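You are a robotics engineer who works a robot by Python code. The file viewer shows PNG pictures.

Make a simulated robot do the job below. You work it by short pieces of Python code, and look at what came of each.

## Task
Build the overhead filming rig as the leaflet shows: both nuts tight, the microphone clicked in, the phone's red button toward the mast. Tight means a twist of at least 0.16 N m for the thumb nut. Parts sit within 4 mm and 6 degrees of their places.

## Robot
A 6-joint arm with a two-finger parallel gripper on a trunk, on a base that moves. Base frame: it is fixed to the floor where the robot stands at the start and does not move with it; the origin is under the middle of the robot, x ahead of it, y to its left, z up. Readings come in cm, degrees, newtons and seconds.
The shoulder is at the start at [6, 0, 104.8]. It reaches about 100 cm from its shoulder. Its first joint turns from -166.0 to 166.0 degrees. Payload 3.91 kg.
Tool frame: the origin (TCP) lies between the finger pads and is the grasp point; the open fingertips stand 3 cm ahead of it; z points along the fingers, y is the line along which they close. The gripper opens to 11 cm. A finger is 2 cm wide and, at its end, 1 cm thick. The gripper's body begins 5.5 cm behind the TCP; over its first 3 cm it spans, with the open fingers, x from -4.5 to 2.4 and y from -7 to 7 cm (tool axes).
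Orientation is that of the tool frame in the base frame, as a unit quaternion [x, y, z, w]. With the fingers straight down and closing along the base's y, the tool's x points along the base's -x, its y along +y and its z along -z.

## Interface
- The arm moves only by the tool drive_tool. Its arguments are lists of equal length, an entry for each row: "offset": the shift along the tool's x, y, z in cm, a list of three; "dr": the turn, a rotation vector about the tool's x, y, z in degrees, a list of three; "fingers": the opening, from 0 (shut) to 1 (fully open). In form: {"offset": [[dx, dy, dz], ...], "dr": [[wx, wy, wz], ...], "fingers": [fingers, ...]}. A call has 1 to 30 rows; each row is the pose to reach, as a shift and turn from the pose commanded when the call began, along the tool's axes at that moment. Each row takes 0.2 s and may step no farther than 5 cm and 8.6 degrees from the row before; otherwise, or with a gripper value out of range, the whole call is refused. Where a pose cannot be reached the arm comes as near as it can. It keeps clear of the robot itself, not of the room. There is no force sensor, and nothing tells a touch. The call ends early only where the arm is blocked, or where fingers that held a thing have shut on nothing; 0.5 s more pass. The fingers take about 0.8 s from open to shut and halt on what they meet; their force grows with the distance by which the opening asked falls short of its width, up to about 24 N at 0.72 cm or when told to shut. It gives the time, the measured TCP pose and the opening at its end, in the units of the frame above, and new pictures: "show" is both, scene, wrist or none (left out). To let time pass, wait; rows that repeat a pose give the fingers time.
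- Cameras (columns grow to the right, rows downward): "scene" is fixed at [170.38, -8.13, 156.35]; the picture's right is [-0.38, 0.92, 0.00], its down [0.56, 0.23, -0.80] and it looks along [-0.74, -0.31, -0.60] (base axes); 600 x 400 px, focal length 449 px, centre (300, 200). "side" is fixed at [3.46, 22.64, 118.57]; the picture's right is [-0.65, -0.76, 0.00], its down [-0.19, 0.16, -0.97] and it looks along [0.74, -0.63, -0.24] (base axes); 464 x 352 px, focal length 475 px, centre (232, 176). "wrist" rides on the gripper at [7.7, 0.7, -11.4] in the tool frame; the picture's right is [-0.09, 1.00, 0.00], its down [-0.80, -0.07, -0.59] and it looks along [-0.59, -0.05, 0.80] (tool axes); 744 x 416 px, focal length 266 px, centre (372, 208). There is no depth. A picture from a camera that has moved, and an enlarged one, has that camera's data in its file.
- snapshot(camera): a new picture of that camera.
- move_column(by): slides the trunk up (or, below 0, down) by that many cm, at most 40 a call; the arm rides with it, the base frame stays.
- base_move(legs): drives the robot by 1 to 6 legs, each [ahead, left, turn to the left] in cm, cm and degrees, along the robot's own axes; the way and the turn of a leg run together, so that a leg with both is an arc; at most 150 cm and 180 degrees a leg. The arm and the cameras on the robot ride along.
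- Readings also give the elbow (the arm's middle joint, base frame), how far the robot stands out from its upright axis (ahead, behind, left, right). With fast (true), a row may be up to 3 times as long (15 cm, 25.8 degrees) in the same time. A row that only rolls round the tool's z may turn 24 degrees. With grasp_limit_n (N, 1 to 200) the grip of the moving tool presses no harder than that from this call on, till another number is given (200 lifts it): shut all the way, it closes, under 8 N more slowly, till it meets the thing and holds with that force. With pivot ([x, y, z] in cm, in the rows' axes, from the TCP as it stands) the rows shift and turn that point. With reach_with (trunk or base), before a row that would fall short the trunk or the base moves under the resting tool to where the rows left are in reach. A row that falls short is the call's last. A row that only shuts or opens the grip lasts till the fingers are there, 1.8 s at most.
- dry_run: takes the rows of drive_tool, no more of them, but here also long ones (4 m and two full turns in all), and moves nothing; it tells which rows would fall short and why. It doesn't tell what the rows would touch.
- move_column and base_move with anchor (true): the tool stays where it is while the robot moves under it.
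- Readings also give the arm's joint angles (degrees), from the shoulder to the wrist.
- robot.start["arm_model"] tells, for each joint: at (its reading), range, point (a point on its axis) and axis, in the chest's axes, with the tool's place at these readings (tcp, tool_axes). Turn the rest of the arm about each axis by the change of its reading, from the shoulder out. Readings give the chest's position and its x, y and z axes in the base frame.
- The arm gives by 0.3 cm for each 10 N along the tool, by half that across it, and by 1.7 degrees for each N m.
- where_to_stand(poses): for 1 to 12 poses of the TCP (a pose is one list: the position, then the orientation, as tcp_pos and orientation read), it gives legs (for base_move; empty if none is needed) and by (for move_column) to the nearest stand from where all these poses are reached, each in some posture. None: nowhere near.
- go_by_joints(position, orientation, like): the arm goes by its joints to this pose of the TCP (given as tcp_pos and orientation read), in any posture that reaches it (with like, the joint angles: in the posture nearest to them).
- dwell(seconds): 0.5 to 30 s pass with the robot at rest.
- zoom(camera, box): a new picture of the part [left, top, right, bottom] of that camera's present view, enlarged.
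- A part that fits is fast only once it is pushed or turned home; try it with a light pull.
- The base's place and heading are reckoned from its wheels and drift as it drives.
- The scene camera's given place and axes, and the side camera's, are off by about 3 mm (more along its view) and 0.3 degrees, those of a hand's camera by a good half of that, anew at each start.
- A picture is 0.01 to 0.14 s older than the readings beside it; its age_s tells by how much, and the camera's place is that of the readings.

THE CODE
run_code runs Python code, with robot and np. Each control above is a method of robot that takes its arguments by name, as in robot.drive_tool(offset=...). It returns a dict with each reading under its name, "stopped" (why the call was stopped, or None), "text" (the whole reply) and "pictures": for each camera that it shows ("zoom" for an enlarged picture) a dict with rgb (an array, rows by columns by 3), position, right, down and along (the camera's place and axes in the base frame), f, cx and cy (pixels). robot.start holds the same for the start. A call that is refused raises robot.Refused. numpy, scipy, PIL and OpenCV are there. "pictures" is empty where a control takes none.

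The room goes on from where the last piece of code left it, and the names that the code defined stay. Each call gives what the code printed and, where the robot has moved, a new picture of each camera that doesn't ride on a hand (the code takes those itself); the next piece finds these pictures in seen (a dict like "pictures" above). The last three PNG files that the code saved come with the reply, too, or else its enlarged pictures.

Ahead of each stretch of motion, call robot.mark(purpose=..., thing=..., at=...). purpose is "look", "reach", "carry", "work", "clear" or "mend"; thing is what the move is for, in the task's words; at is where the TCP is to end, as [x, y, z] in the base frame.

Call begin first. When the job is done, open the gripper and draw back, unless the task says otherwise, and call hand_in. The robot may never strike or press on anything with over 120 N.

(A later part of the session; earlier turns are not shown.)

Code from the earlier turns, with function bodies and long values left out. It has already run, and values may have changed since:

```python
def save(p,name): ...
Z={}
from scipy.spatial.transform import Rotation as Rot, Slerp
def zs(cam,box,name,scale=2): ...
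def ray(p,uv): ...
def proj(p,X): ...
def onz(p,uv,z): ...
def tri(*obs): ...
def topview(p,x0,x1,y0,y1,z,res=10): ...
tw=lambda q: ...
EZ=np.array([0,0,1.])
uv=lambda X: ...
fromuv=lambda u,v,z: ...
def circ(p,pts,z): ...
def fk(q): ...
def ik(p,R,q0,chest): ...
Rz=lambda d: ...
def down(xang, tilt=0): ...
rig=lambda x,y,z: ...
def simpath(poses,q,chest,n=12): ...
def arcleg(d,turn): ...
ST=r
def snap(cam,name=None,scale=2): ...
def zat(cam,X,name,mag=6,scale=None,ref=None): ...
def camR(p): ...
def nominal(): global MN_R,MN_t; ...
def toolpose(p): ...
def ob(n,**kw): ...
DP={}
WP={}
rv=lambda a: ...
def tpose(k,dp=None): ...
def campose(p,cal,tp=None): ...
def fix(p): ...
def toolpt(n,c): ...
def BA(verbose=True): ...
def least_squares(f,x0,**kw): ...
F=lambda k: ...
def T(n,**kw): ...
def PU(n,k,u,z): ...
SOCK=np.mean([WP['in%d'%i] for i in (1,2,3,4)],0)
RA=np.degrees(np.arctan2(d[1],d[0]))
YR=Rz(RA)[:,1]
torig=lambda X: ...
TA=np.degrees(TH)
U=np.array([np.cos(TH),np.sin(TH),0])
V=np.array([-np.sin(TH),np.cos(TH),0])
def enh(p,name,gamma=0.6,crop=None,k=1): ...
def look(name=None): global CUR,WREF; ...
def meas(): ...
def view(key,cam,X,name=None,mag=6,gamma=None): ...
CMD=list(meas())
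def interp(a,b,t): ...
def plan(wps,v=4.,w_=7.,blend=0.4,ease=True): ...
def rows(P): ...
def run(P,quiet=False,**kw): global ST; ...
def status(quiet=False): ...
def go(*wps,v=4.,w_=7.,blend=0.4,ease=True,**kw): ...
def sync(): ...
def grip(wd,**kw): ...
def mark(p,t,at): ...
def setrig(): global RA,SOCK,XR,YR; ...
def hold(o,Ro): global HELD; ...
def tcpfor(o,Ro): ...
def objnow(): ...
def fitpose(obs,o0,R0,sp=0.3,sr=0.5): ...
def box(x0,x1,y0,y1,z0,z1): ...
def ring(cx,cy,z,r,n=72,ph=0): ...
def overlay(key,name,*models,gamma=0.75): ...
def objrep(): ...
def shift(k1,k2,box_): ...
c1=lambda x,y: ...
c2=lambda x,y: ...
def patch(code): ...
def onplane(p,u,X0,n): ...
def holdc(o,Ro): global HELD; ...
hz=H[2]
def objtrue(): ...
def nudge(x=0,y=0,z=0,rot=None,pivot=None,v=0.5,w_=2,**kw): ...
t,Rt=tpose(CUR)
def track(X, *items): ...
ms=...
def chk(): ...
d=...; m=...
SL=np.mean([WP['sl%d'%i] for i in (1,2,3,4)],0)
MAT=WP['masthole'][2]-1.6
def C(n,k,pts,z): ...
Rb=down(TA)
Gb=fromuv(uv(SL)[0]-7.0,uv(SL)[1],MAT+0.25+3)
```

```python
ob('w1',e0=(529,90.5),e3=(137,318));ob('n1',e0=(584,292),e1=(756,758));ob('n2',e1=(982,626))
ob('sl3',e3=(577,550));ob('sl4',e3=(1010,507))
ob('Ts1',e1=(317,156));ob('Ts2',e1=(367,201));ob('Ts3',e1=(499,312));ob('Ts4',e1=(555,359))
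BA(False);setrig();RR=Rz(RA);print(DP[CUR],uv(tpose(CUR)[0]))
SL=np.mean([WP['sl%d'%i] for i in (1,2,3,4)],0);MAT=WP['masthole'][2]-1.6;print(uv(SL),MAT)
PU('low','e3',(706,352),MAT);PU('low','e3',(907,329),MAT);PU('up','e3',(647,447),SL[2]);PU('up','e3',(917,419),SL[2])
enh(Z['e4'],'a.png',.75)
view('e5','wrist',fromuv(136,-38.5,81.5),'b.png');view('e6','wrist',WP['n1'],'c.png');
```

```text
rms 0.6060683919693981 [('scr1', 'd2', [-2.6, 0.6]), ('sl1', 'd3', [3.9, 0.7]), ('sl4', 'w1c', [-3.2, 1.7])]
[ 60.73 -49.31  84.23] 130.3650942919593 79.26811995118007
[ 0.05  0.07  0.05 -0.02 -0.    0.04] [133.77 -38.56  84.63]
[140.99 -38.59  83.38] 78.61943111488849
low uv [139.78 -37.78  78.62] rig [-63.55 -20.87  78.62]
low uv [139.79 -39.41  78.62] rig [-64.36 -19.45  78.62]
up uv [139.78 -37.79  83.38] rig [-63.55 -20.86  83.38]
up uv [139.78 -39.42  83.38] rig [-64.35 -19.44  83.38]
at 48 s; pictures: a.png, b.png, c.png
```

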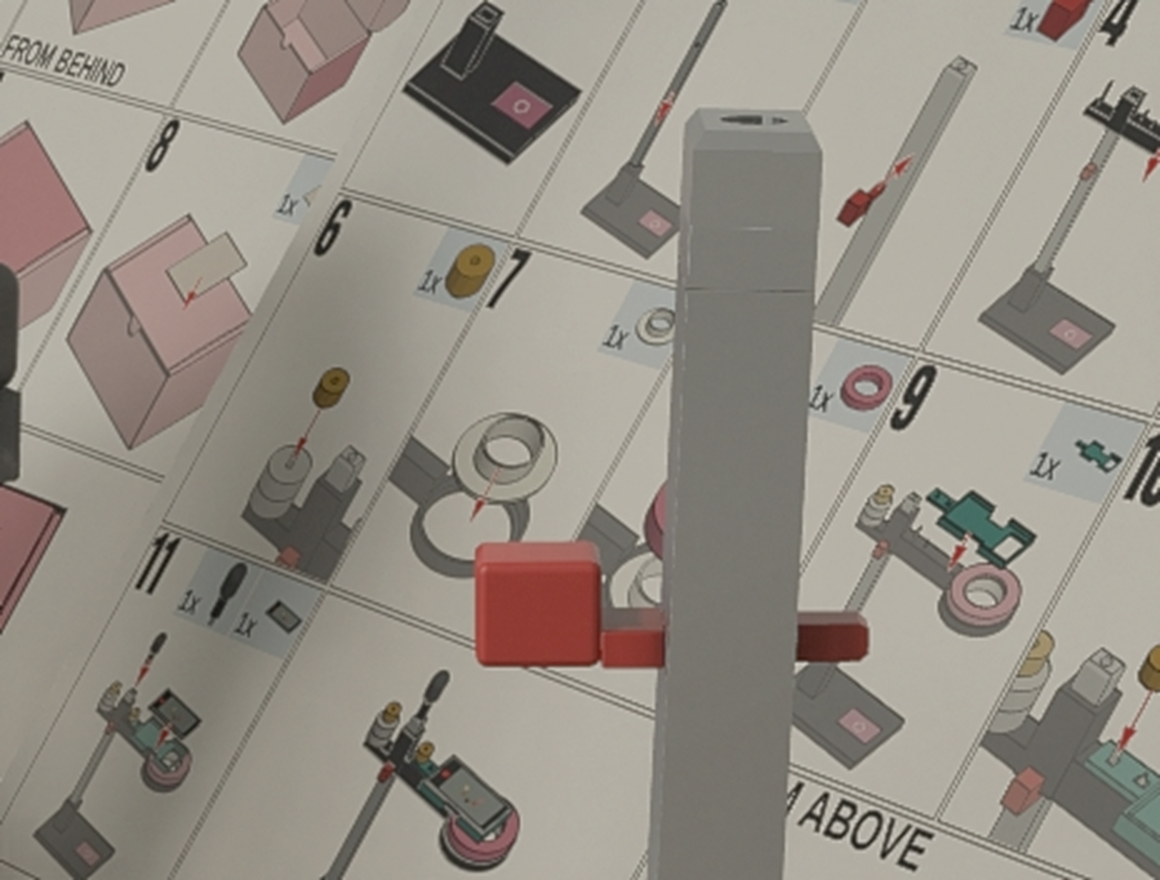

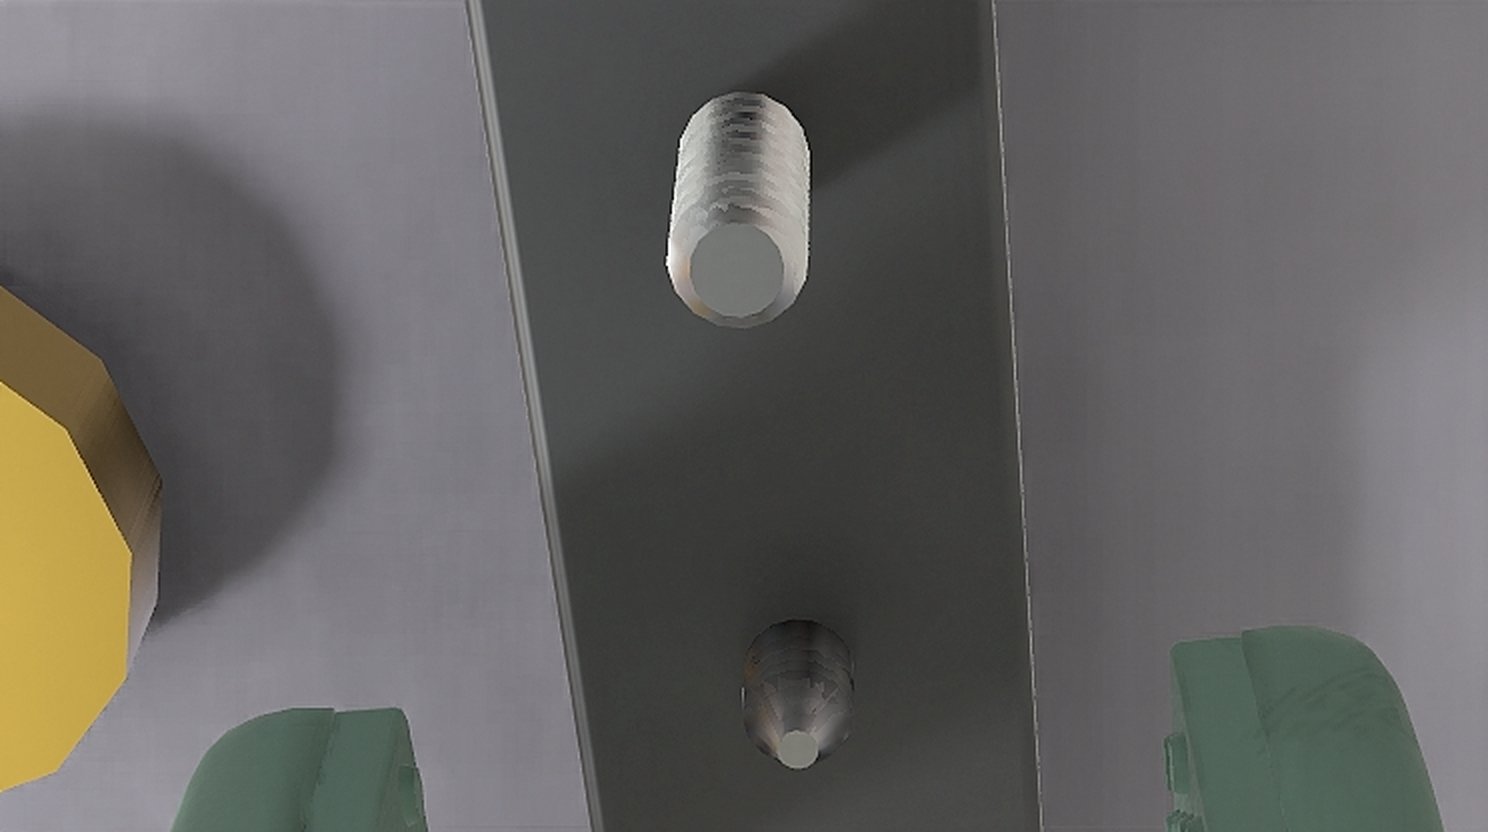

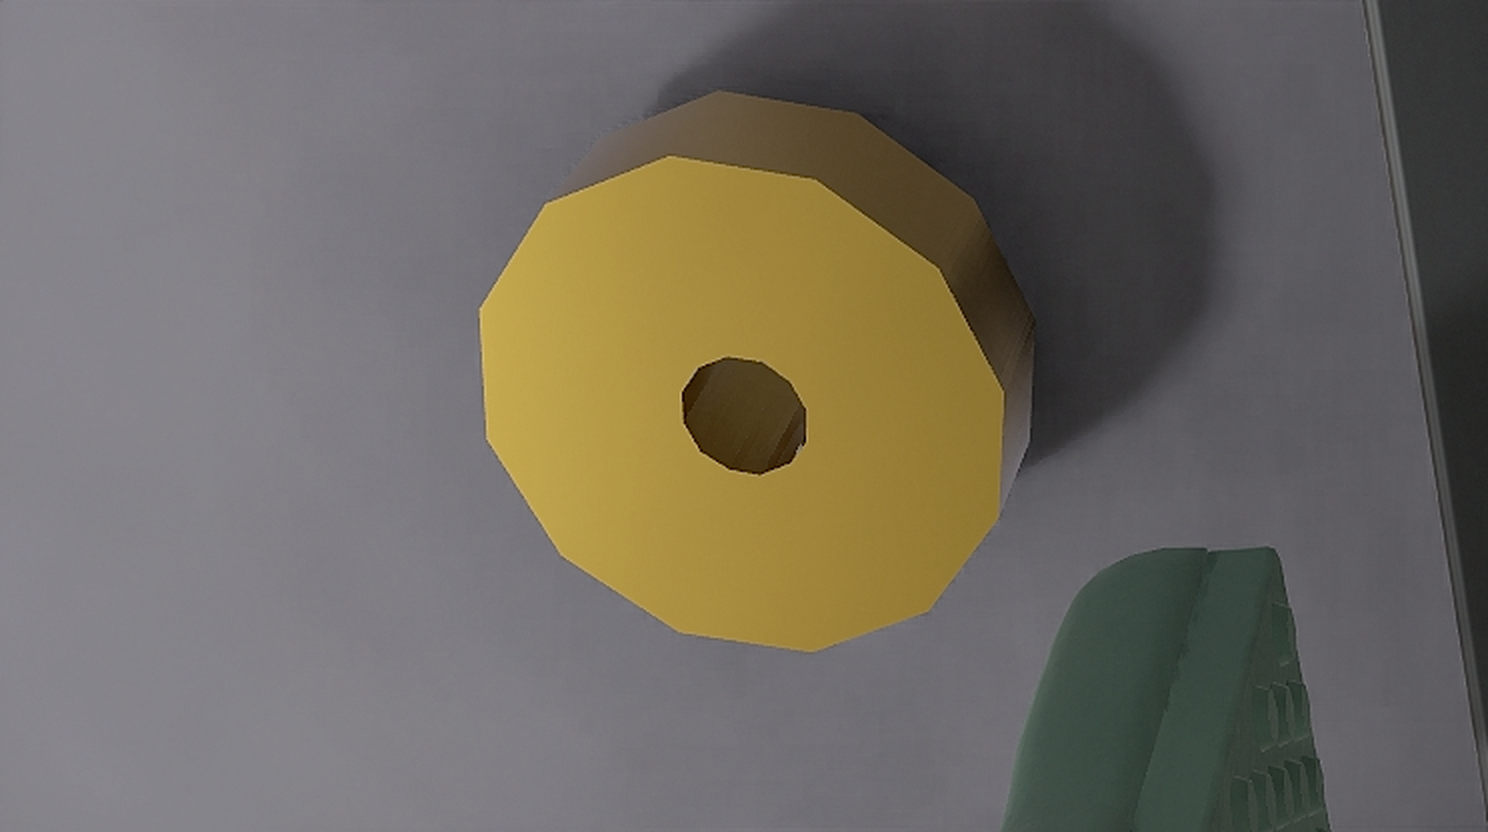

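```python
T('stud2 top',e5=(737,270),e1=(509,608),m4=(779,526));T('cone top',e5=(798,750),m4=(491,271))
CMD[0],CMD[1]=tpose(CUR)
Gb=fromuv(133.9,-38.595,MAT+0.25+3)
go((Gb,Rb,3.6),v=1.5);grip(0)
assert 2.2<ST['width']<2.5
holdc(fromuv(141.0,-38.595,MAT),np.c_[-U,-V,EZ])
look();view('e7','wrist',SL-[0,0,2],None,mag=3.5)
mark('carry','boom',tcpfor(rig(0,0,99.75),RR)[0])
e1=tcpfor(rig(0,0,110),RR)
mid=interp((CMD[0],CMD[1],0),(e1[0],e1[1],0),0.3)
P=plan([(CMD[0]+[0,0,12],),(np.r_[mid[0][:2],e1[0][2]+.5],mid[1]),e1,tcpfor(rig(0,0,107.2),RR)],v=3.5)
print(len(P),robot.dry_run(**rows(P[:30]))['text'])
if len(P)>30: P=plan([(CMD[0]+[0,0,12],),(np.r_[mid[0][:2],e1[0][2]+.5],mid[1]),e1,tcpfor(rig(0,0,107.2),RR)],v=4)
run(P)
look();view('h1','scene',rig(4,0,110),'a.png');view('h2','side',rig(0,0,108),'b.png');view('h3','wrist',rig(0,0,110),'c.png',mag=3.5);objrep()
```

```text
stud2 top xyz [114.89 -84.    82.48] uv [136.99 -38.58  82.48] rig [-61.51 -18.81  82.48] [0.02 0.02 0.02]
cone top xyz [112.47 -83.1   81.78] uv [134.41 -38.59  81.78] rig [-59.26 -17.54  81.78] [0.01 0.01]
t 49.1 ('uv', array([134.17, -38.61,  82.08])) err [ 0.27 -0.02  0.21] rot [-0.   -0.07  0.05] w 3.58 q [-40.  80.  36.   0.  65. 133.] trunk 109.81 ["joints allow a turn about the tool's z of: [40.0, -300.0]"]
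t 49.6 ('uv', array([134.19, -38.61,  82.05])) err [ 0.29 -0.02  0.18] rot [ 0.05  0.06 -0.04] w 2.37 q [-40.  80.  35.   0.  65. 132.] trunk 109.81 ["joints allow a turn about the tool's z of: [40.0, -300.0]"]
28 every row is in reach
t 56.3 ('rig', array([  7.04,  -0.17, 110.6 ])) err [-0.06 -0.17  0.15] rot [-0.15  0.1   0.14] w 2.37 q [23. 27. 88.  0. 66. 98.] trunk 109.89 ["joints allow a turn about the tool's z of: [70.0, -270.0]"]
  obj [ -0.07  -0.19 107.36] [-0.15  0.1   0.14]
at 56 s; pictures: scene, side, a.png, b.png, c.png
```

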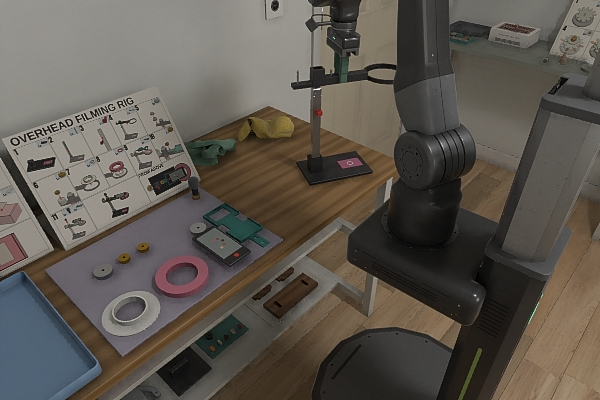

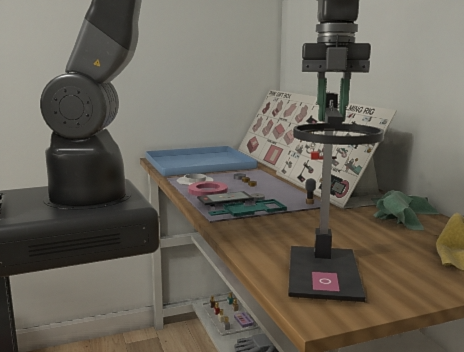

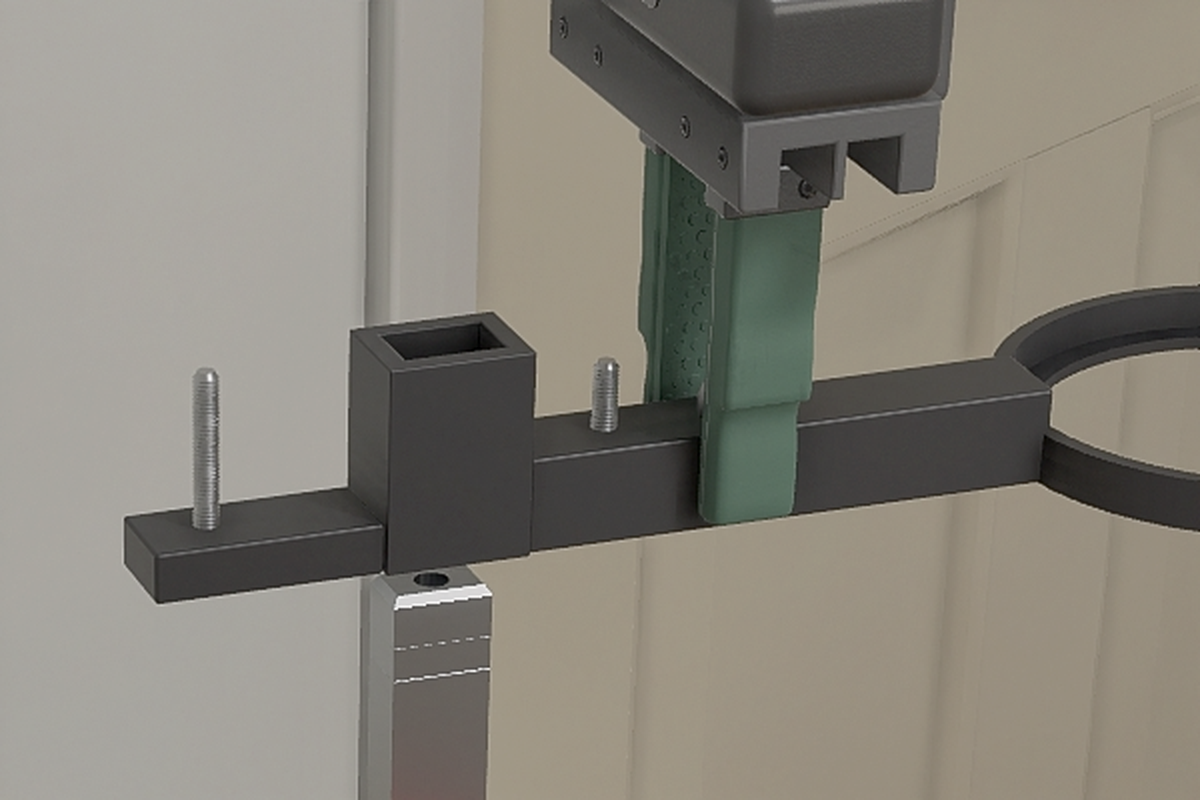

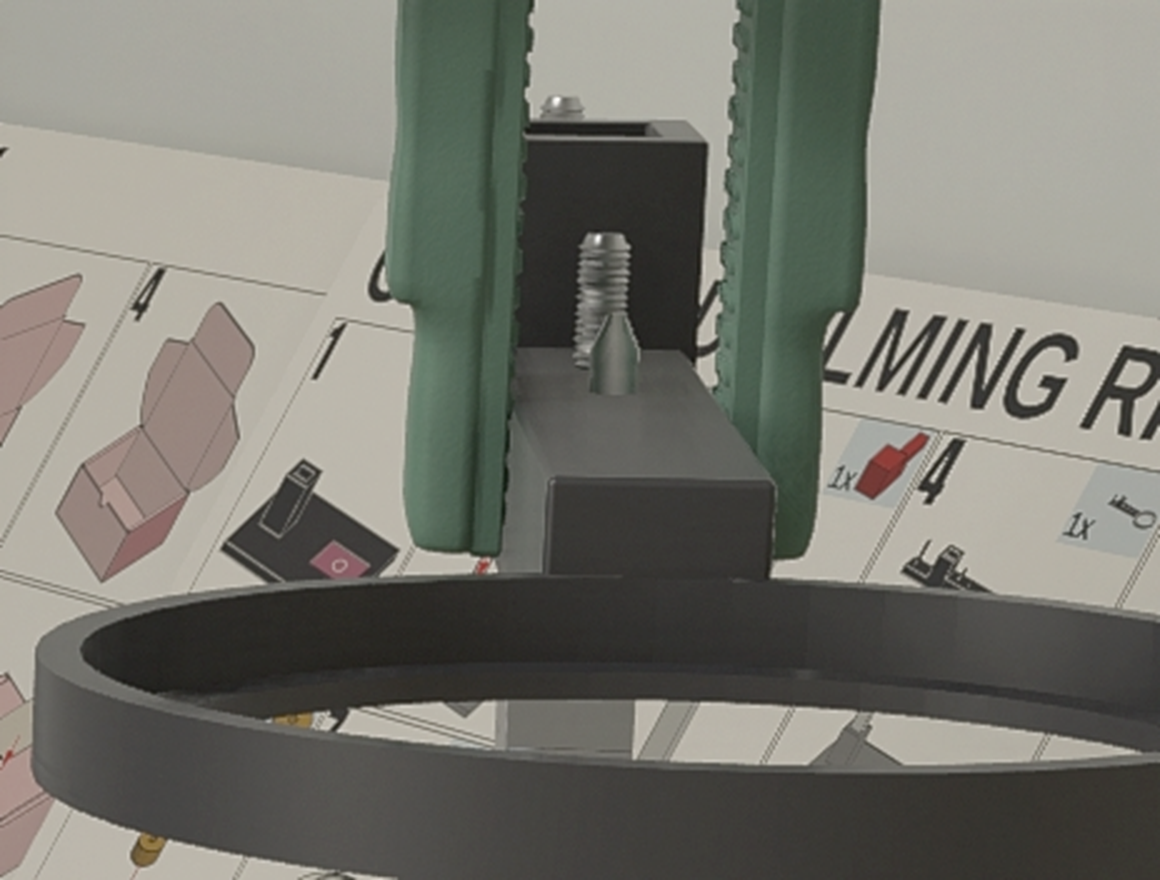

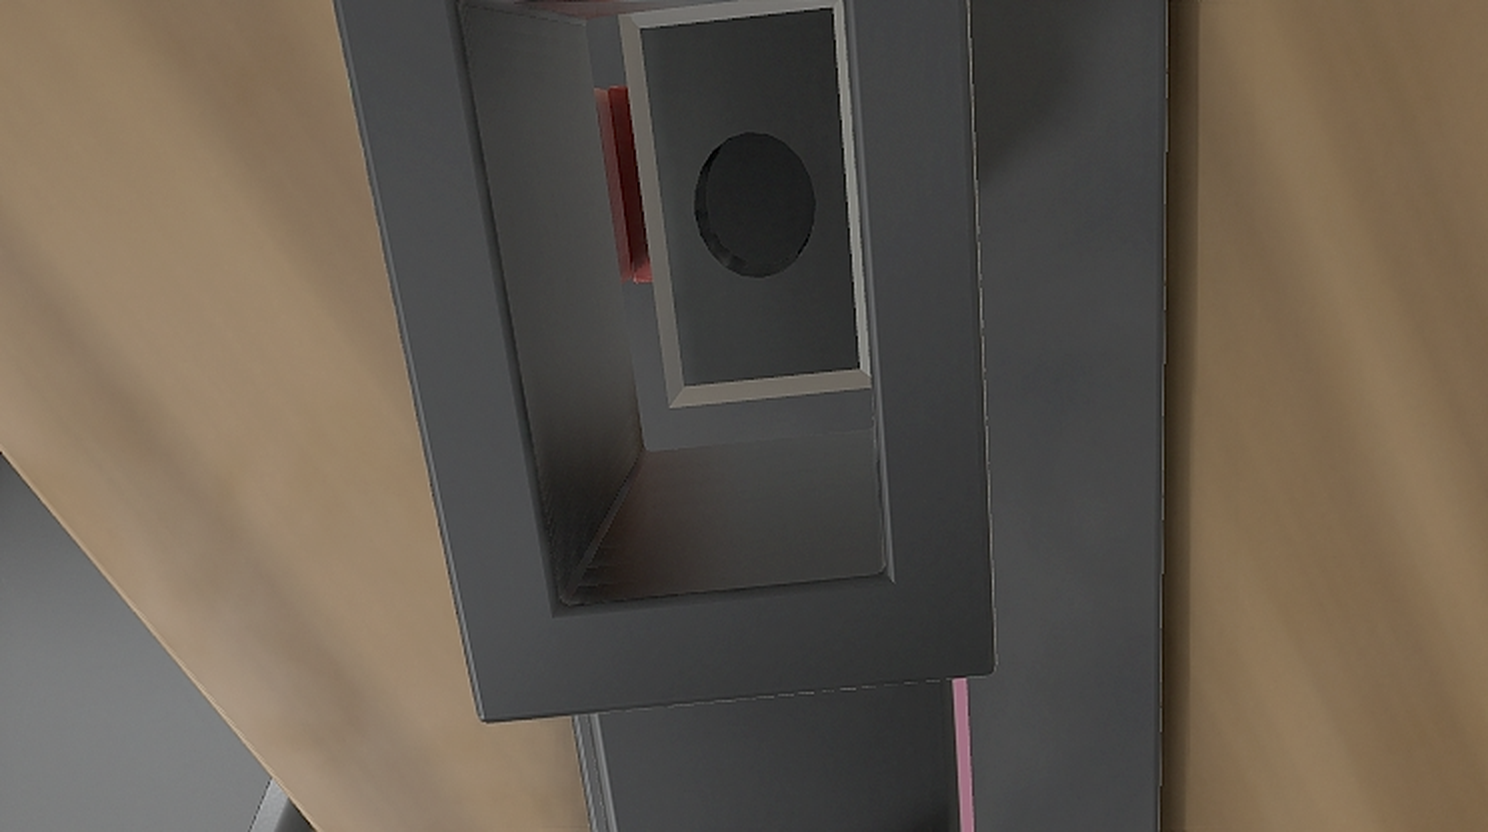

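```python
ob('Ts1',h1=(562,27));ob('Ts2',h1=(598,55));ob('Ts3',h1=(685,127));ob('Ts4',h1=(722,157))
ob('mtop',h1=(431,580),h3=(755.5,205.5),e4=(754,120))
BA(False);setrig();RR=Rz(RA);print(DP[CUR],torig(WP['mtop']))
o,R=objtrue()
o,R=fitpose([('h1',(351,330),(-1.72,1.32,4.8)),('h1',(391,372),(-1.72,-1.32,4.8)),('h1',(536,351),(1.72,-1.32,4.8)),('h1',(493,311),(1.72,1.32,4.8)),('h1',(530,555),(1.72,-1.32,0)),
('h3',(482,724),(1.72,-1.32,4.8)),('h3',(998,674),(1.72,1.32,4.8)),('h3',(645,451),(1.22,-.82,0)),('h2',(709,142),(1.72,1.32,4.8)),('h2',(605,234),(4,0,3.88)),('h1',(607,361),(4,0,3.88)),('h2',(547,477),(14.75,-1.2,2.2)),('h2',(776,481),(14.75,1.2,2.2)),('h1',(1051,390),(14.75,-1.2,2.2))],o,R,sr=1)
print(torig(o),Rot.from_matrix(RR.T@R).as_rotvec(degrees=True))
for q in [(641,28),(832,7),(862,368),(683,387)]: PU('mt','h3',q,WP['mtop'][2])
X=T('stud1',h1=(205,371),h2=(563,98));print(R.T@(X-o))
```

```text
rms 0.5994519527680686 [('scr1', 'd2', [-2.6, 0.6]), ('sl1', 'd3', [3.9, 0.7]), ('sl4', 'w1c', [-3.2, 1.7])]
[ 60.74 -49.28  84.24] 130.34401591978641 79.27547976361883
[-0.02 -0.07 -0.03  0.    0.03 -0.01] [ -0.03  -0.01 106.25]
fit res [-0.7 -0.6 -0.2 -1.8 -0.3  0.3 -0.   0.1 -0.8  1.4  3.3 -2.5 -4.3 -0.4  0.1  3.1 -0.1 -0.9  1.7 -3.  -0.3 -2.4 -0.5  0.2  0.7  1.9  2.   0.7] shift [ 0.23 -0.   -0.21] [-0.17 -0.06 -0.1 ]
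[  0.1   -0.11 107.12] [-0.3   0.03  0.05]
mt uv [ 75.39 -24.92 106.25] rig [ -1.08  -0.66 106.25]
mt uv [ 74.76 -26.04 106.25] rig [ -1.07   0.62 106.25]
mt uv [ 72.91 -25.03 106.25] rig [  1.03   0.65 106.25]
mt uv [ 73.55 -23.88 106.25] rig [  1.03  -0.68 106.25]
stud1 xyz [ 64.39 -53.42 111.92] uv [ 78.99 -27.57 111.92] rig [ -5.52  -0.11 111.92] [0.01 0.01]
[-5.62 -0.02  4.8 ]
at 56 s; pictures: none, as the robot has not moved
```

```python
t,Rt=tpose(CUR);HELD=(Rt.T@(o-t),Rt.T@R);ob0=o.copy()
nudge(-.13,.095,-.75,rot=[.2,0,0],pivot=o+(CMD[0]-t))
look();view('h4','scene',rig(4,0,110));view('h5','side',rig(0,0,108));view('h6','wrist',rig(0,0,110),'c.png',mag=3.5)
d=track(o,('h1','h4',(360,318,530,400)),('h2','h5',(545,115,700,290)));print(torig(ob0)+d)
```

```text
t 57.6 ('rig', array([  6.79,  -0.  , 109.92])) err [-0.16 -0.11  0.22] rot [-0.31  0.07  0.2 ] w 2.37 q [23. 27. 88.  0. 65. 98.] trunk 109.89 ["joints allow a turn about the tool's z of: [70.0, -270.0]"]
   h4 [-1.88 26.37] 0.99
   h5 [-1.79 50.71] 0.97
  moved [-0.024, 0.014, -0.645] res [ 0.07  0.32  0.08 -0.16]
[  0.08  -0.09 106.47]
at 58 s; pictures: scene, side, c.png
```

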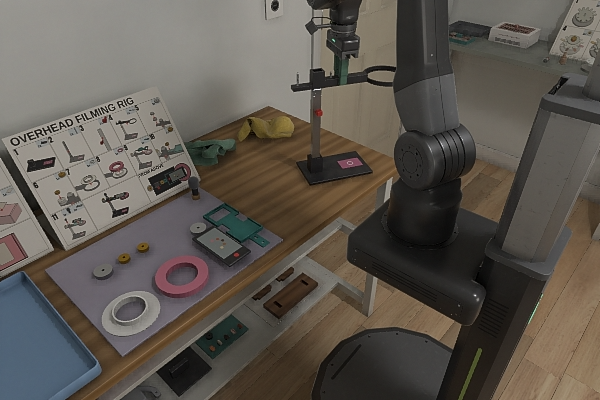

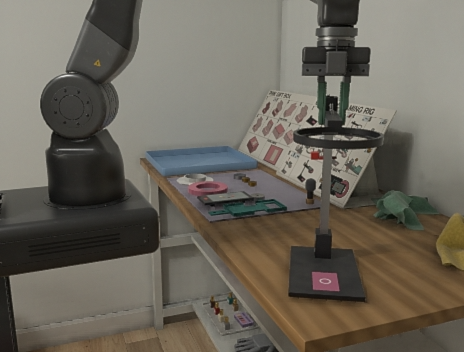

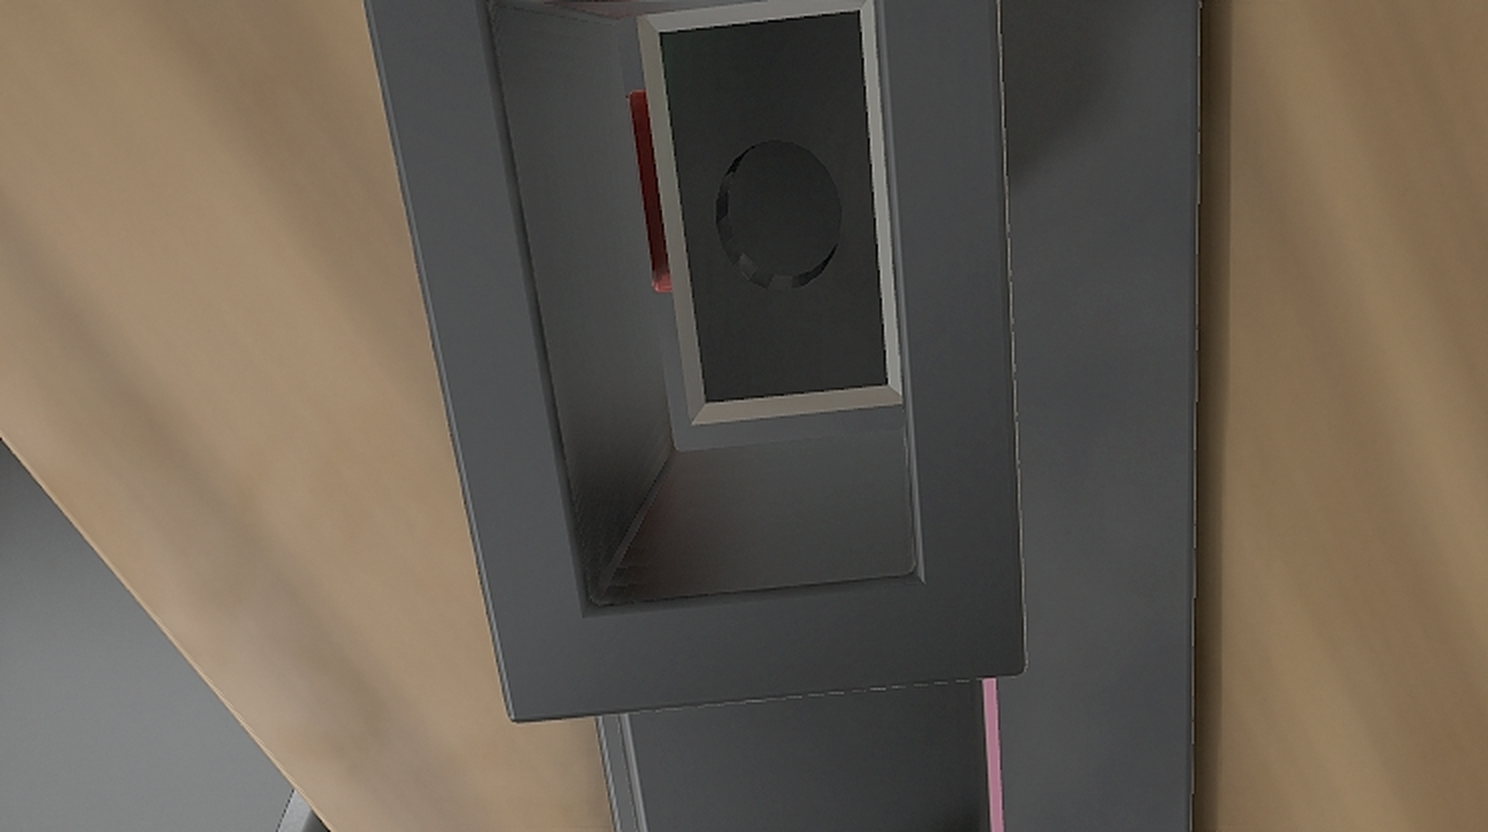

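```python
a=CMD[0]+RR@np.array([-.1,.07,-.15])
go((a,),(a-[0,0,1.2],),v=0.4,blend=0)
look();view('h4','scene',rig(4,0,110),'a.png');view('h5','side',rig(0,0,108));view('h6','wrist',rig(0,0,110),'c.png',mag=3.5)
d=track(o,('h1','h4',(360,318,530,400)),('h2','h5',(545,115,700,290)));print(torig(ob0)+d)
```

```text
t 59.2 ('rig', array([  6.7 ,  -0.07, 108.54])) err [-0.16 -0.25  0.19] rot [-0.33  0.14  0.18] w 2.37 q [22. 28. 89.  0. 63. 99.] trunk 109.89 ["joints allow a turn about the tool's z of: [70.0, -270.0]"]
   h4 [-12.93  88.7 ] 0.97
   h5 [ -5.74 165.19] 0.86
  moved [-0.248, 0.053, -2.128] res [ 0.04  0.16  0.04 -0.08]
[ -0.14  -0.05 104.99]
at 59 s; pictures: scene, side, a.png, c.png
```

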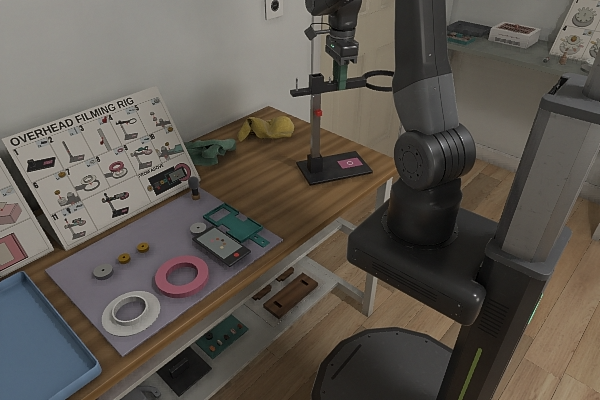

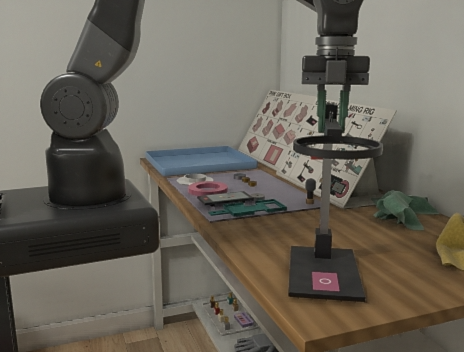

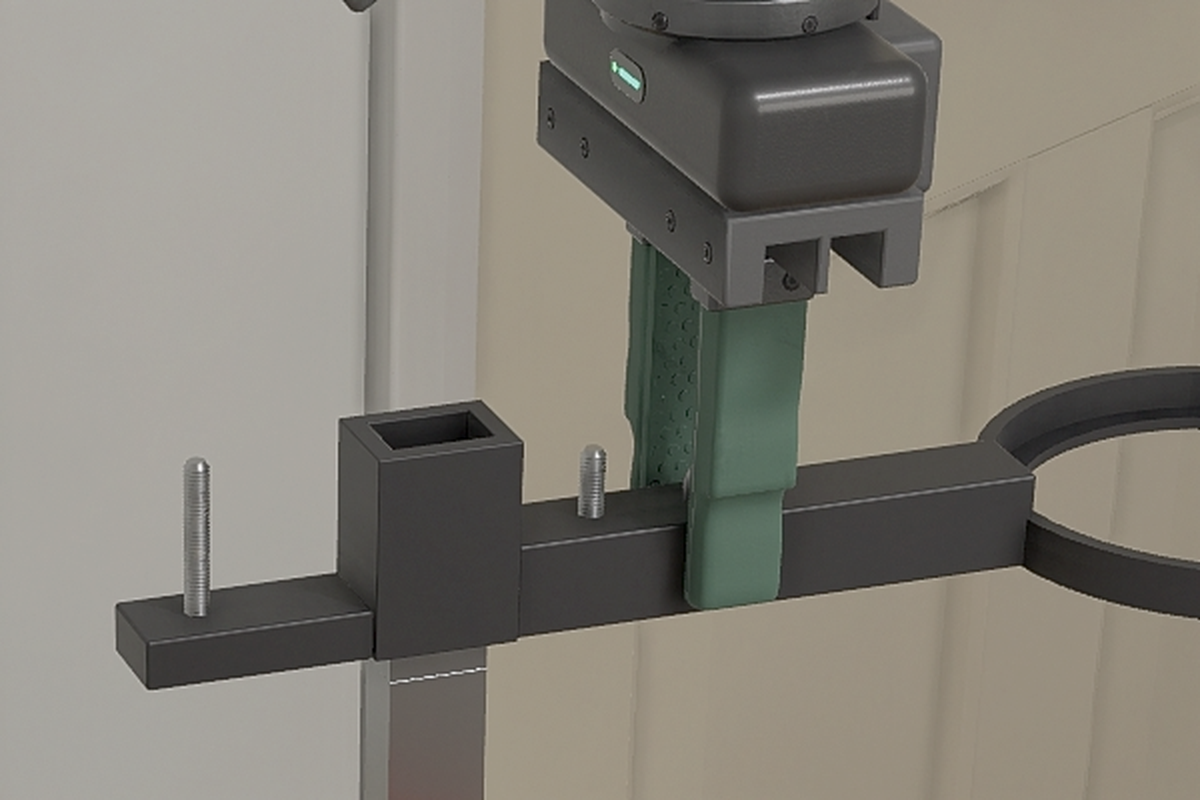

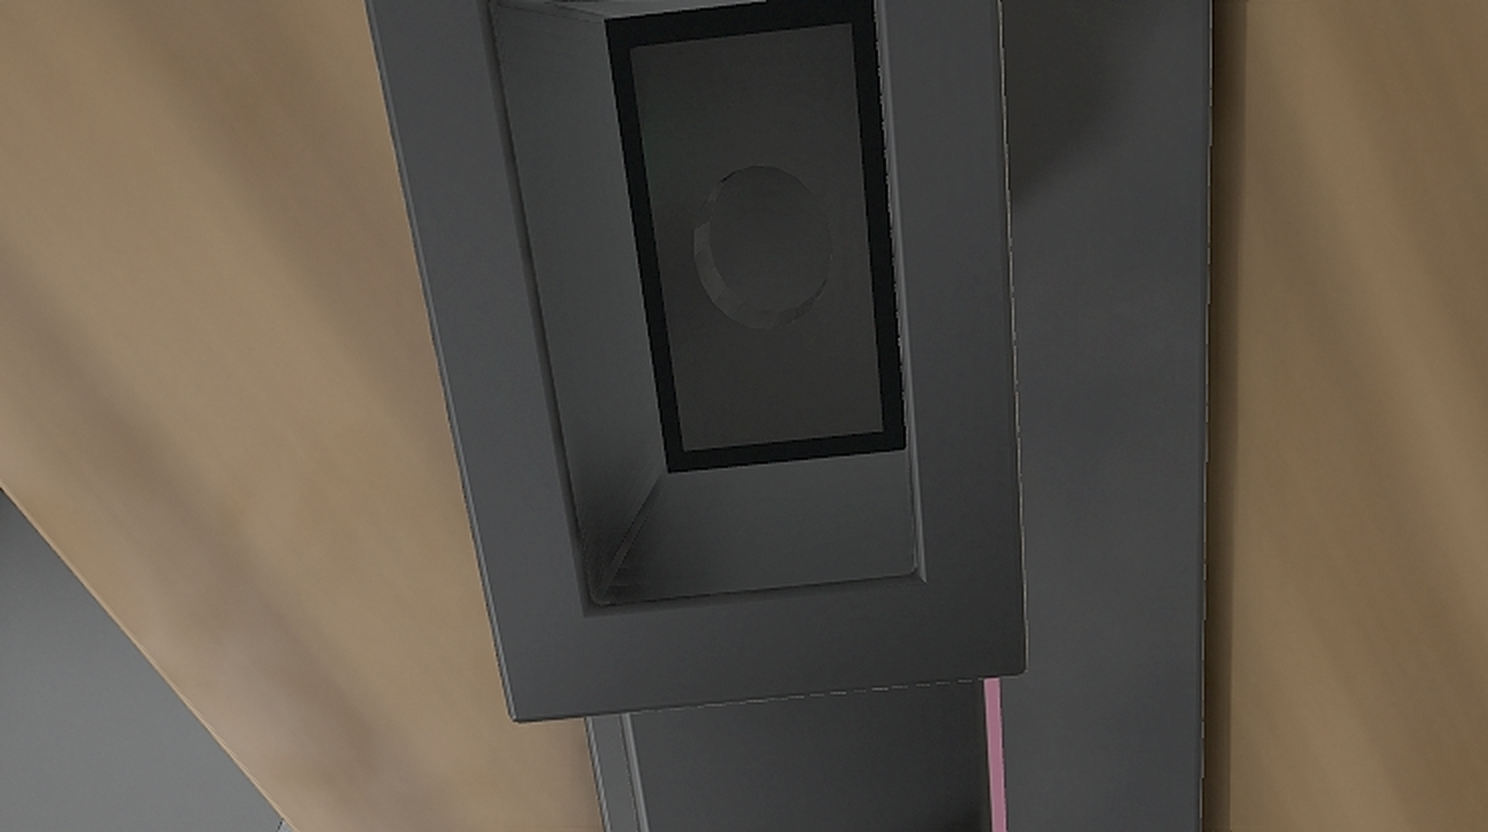

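```python
nudge(.1,0,-5.3,v=0.9)
look();view('h7','scene',rig(4,0,103),'a.png');view('h8','side',rig(0,0,101),'b.png')
o,R=objnow();objrep()
BOOM=box(-1.72,1.72,-1.32,1.32,0,4.8)+box(1.72,14.75,-1.2,1.2,0,2.2)+ring(21,0,1.2,6.1)
overlay('h7','a.png',(BOOM,rig(0,0,99.72),RR))
```

```text
t 61.2 ('rig', array([  6.81,  -0.01, 103.25])) err [-0.15 -0.19  0.2 ] rot [-0.29  0.11  0.15] w 2.37 q [22. 33. 92.  0. 55. 99.] trunk 109.89 ["joints allow a turn about the tool's z of: [70.0, -270.0]"]
  obj [-0.07 -0.04 99.8 ] [-0.25  0.06  0.07]
at 61 s; pictures: scene, side, b.png, a.png
```

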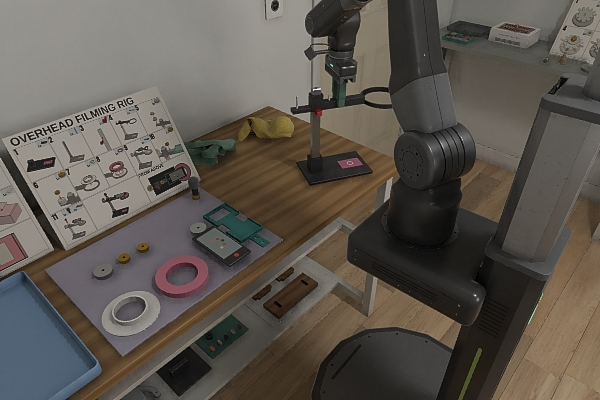

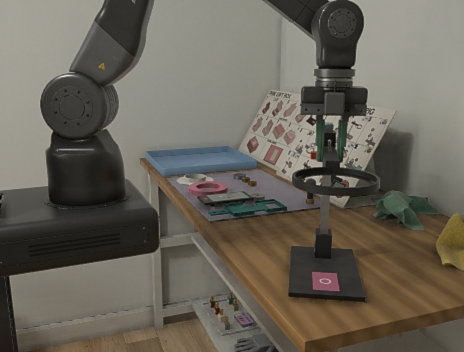

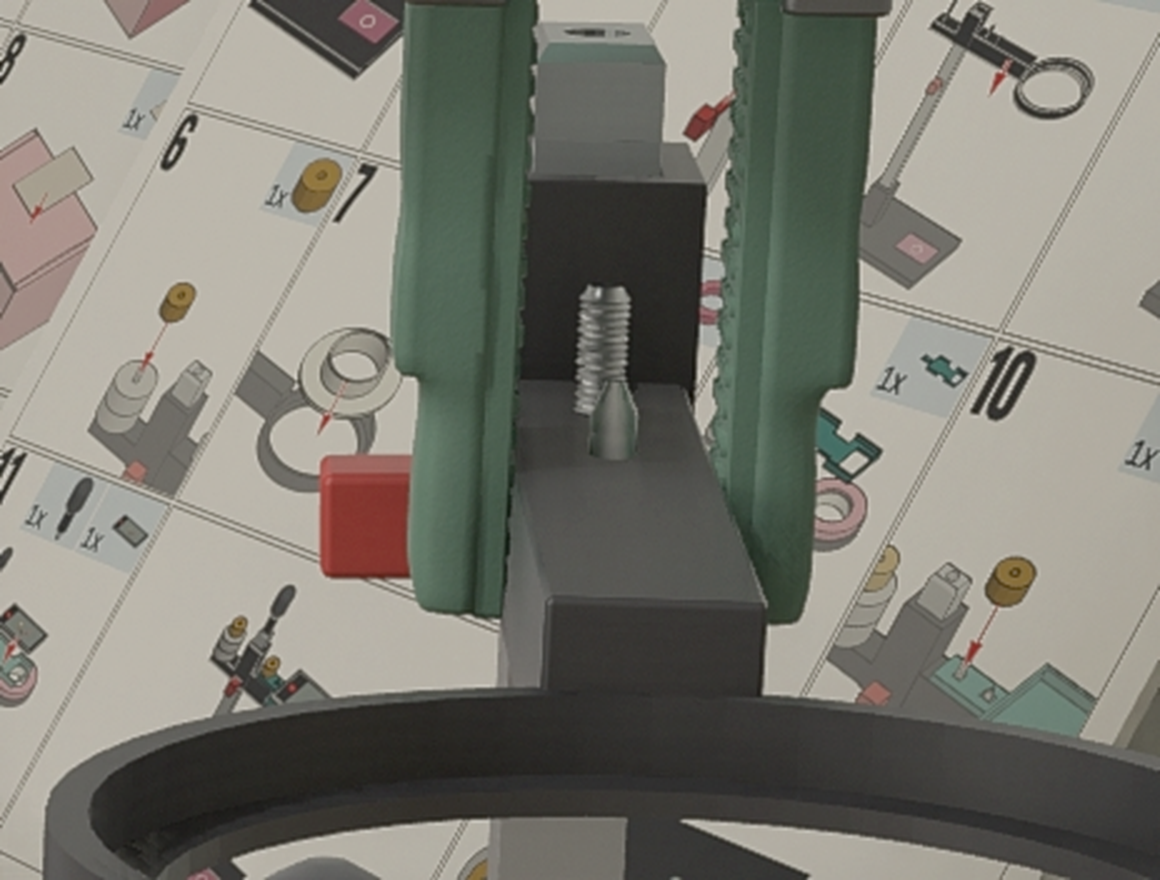

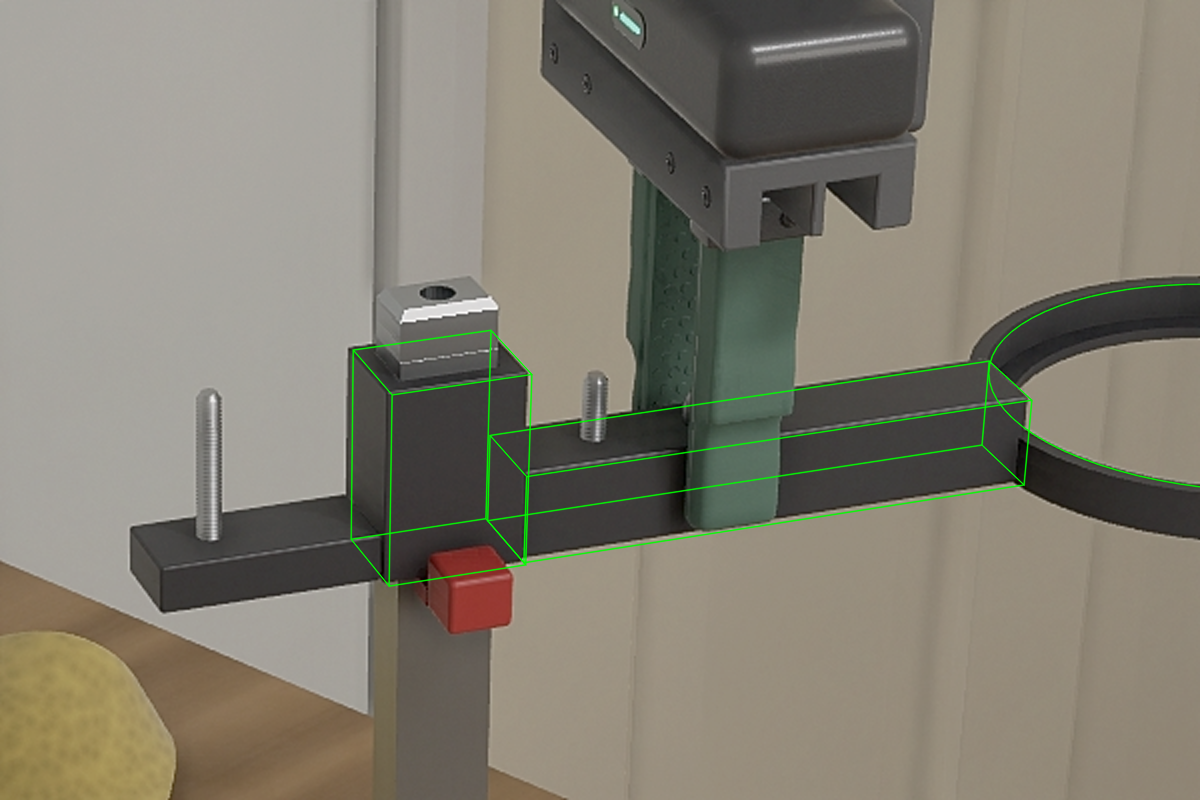

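```python
nudge(0,0,-.12)
mark('clear','boom',CMD[0]+[0,0,8])
grip(4.0)
Rw=down(TA+90);Gw=np.r_[WP['w2'][:2],MAT+0.2+3]
mark('reach','counterweight',Gw)
A_=(CMD[0],CMD[1],0);B_=(Gw,Rw,0);m=interp(A_,B_,.45)
go((CMD[0]+[0,0,9.5],None,4.2),(np.r_[m[0][:2],112],m[1],4.6),(Gw+[0,0,8],Rw,5.0),(Gw+[0,0,2.2],Rw,5.0))
Z['i0']=look();view('i1','wrist',WP['w2'],'a.png',mag=4);view('i2','side',rig(4,0,101),'b.png');view('i3','scene',rig(4,0,103),'c.png');
```

```text
t 61.6 ('rig', array([  6.8 ,   0.  , 103.25])) err [-0.15 -0.17  0.32] rot [-0.29  0.11  0.16] w 2.37 q [22. 33. 92.  0. 55. 99.] trunk 109.89 ["joints allow a turn about the tool's z of: [70.0, -270.0]"]
t 62.4 ('rig', array([  6.68,   0.03, 103.12])) err [-0.27 -0.15  0.19] rot [-0.35  0.09  0.13] w 3.96 q [22. 33. 92.  0. 55. 99.] trunk 109.89 ["joints allow a turn about the tool's z of: [70.0, -270.0]"]
t 68.0 ('uv', array([116.45, -28.96,  84.19])) err [0.35 0.35 0.17] rot [0.11 0.29 0.06] w 4.85 q [-33.  60.  80.  -0.  40.  35.] trunk 109.74 ["joints allow a turn about the tool's z of: [130.0, -200.0]"]
at 68 s; pictures: scene, side, a.png, b.png, c.png
```

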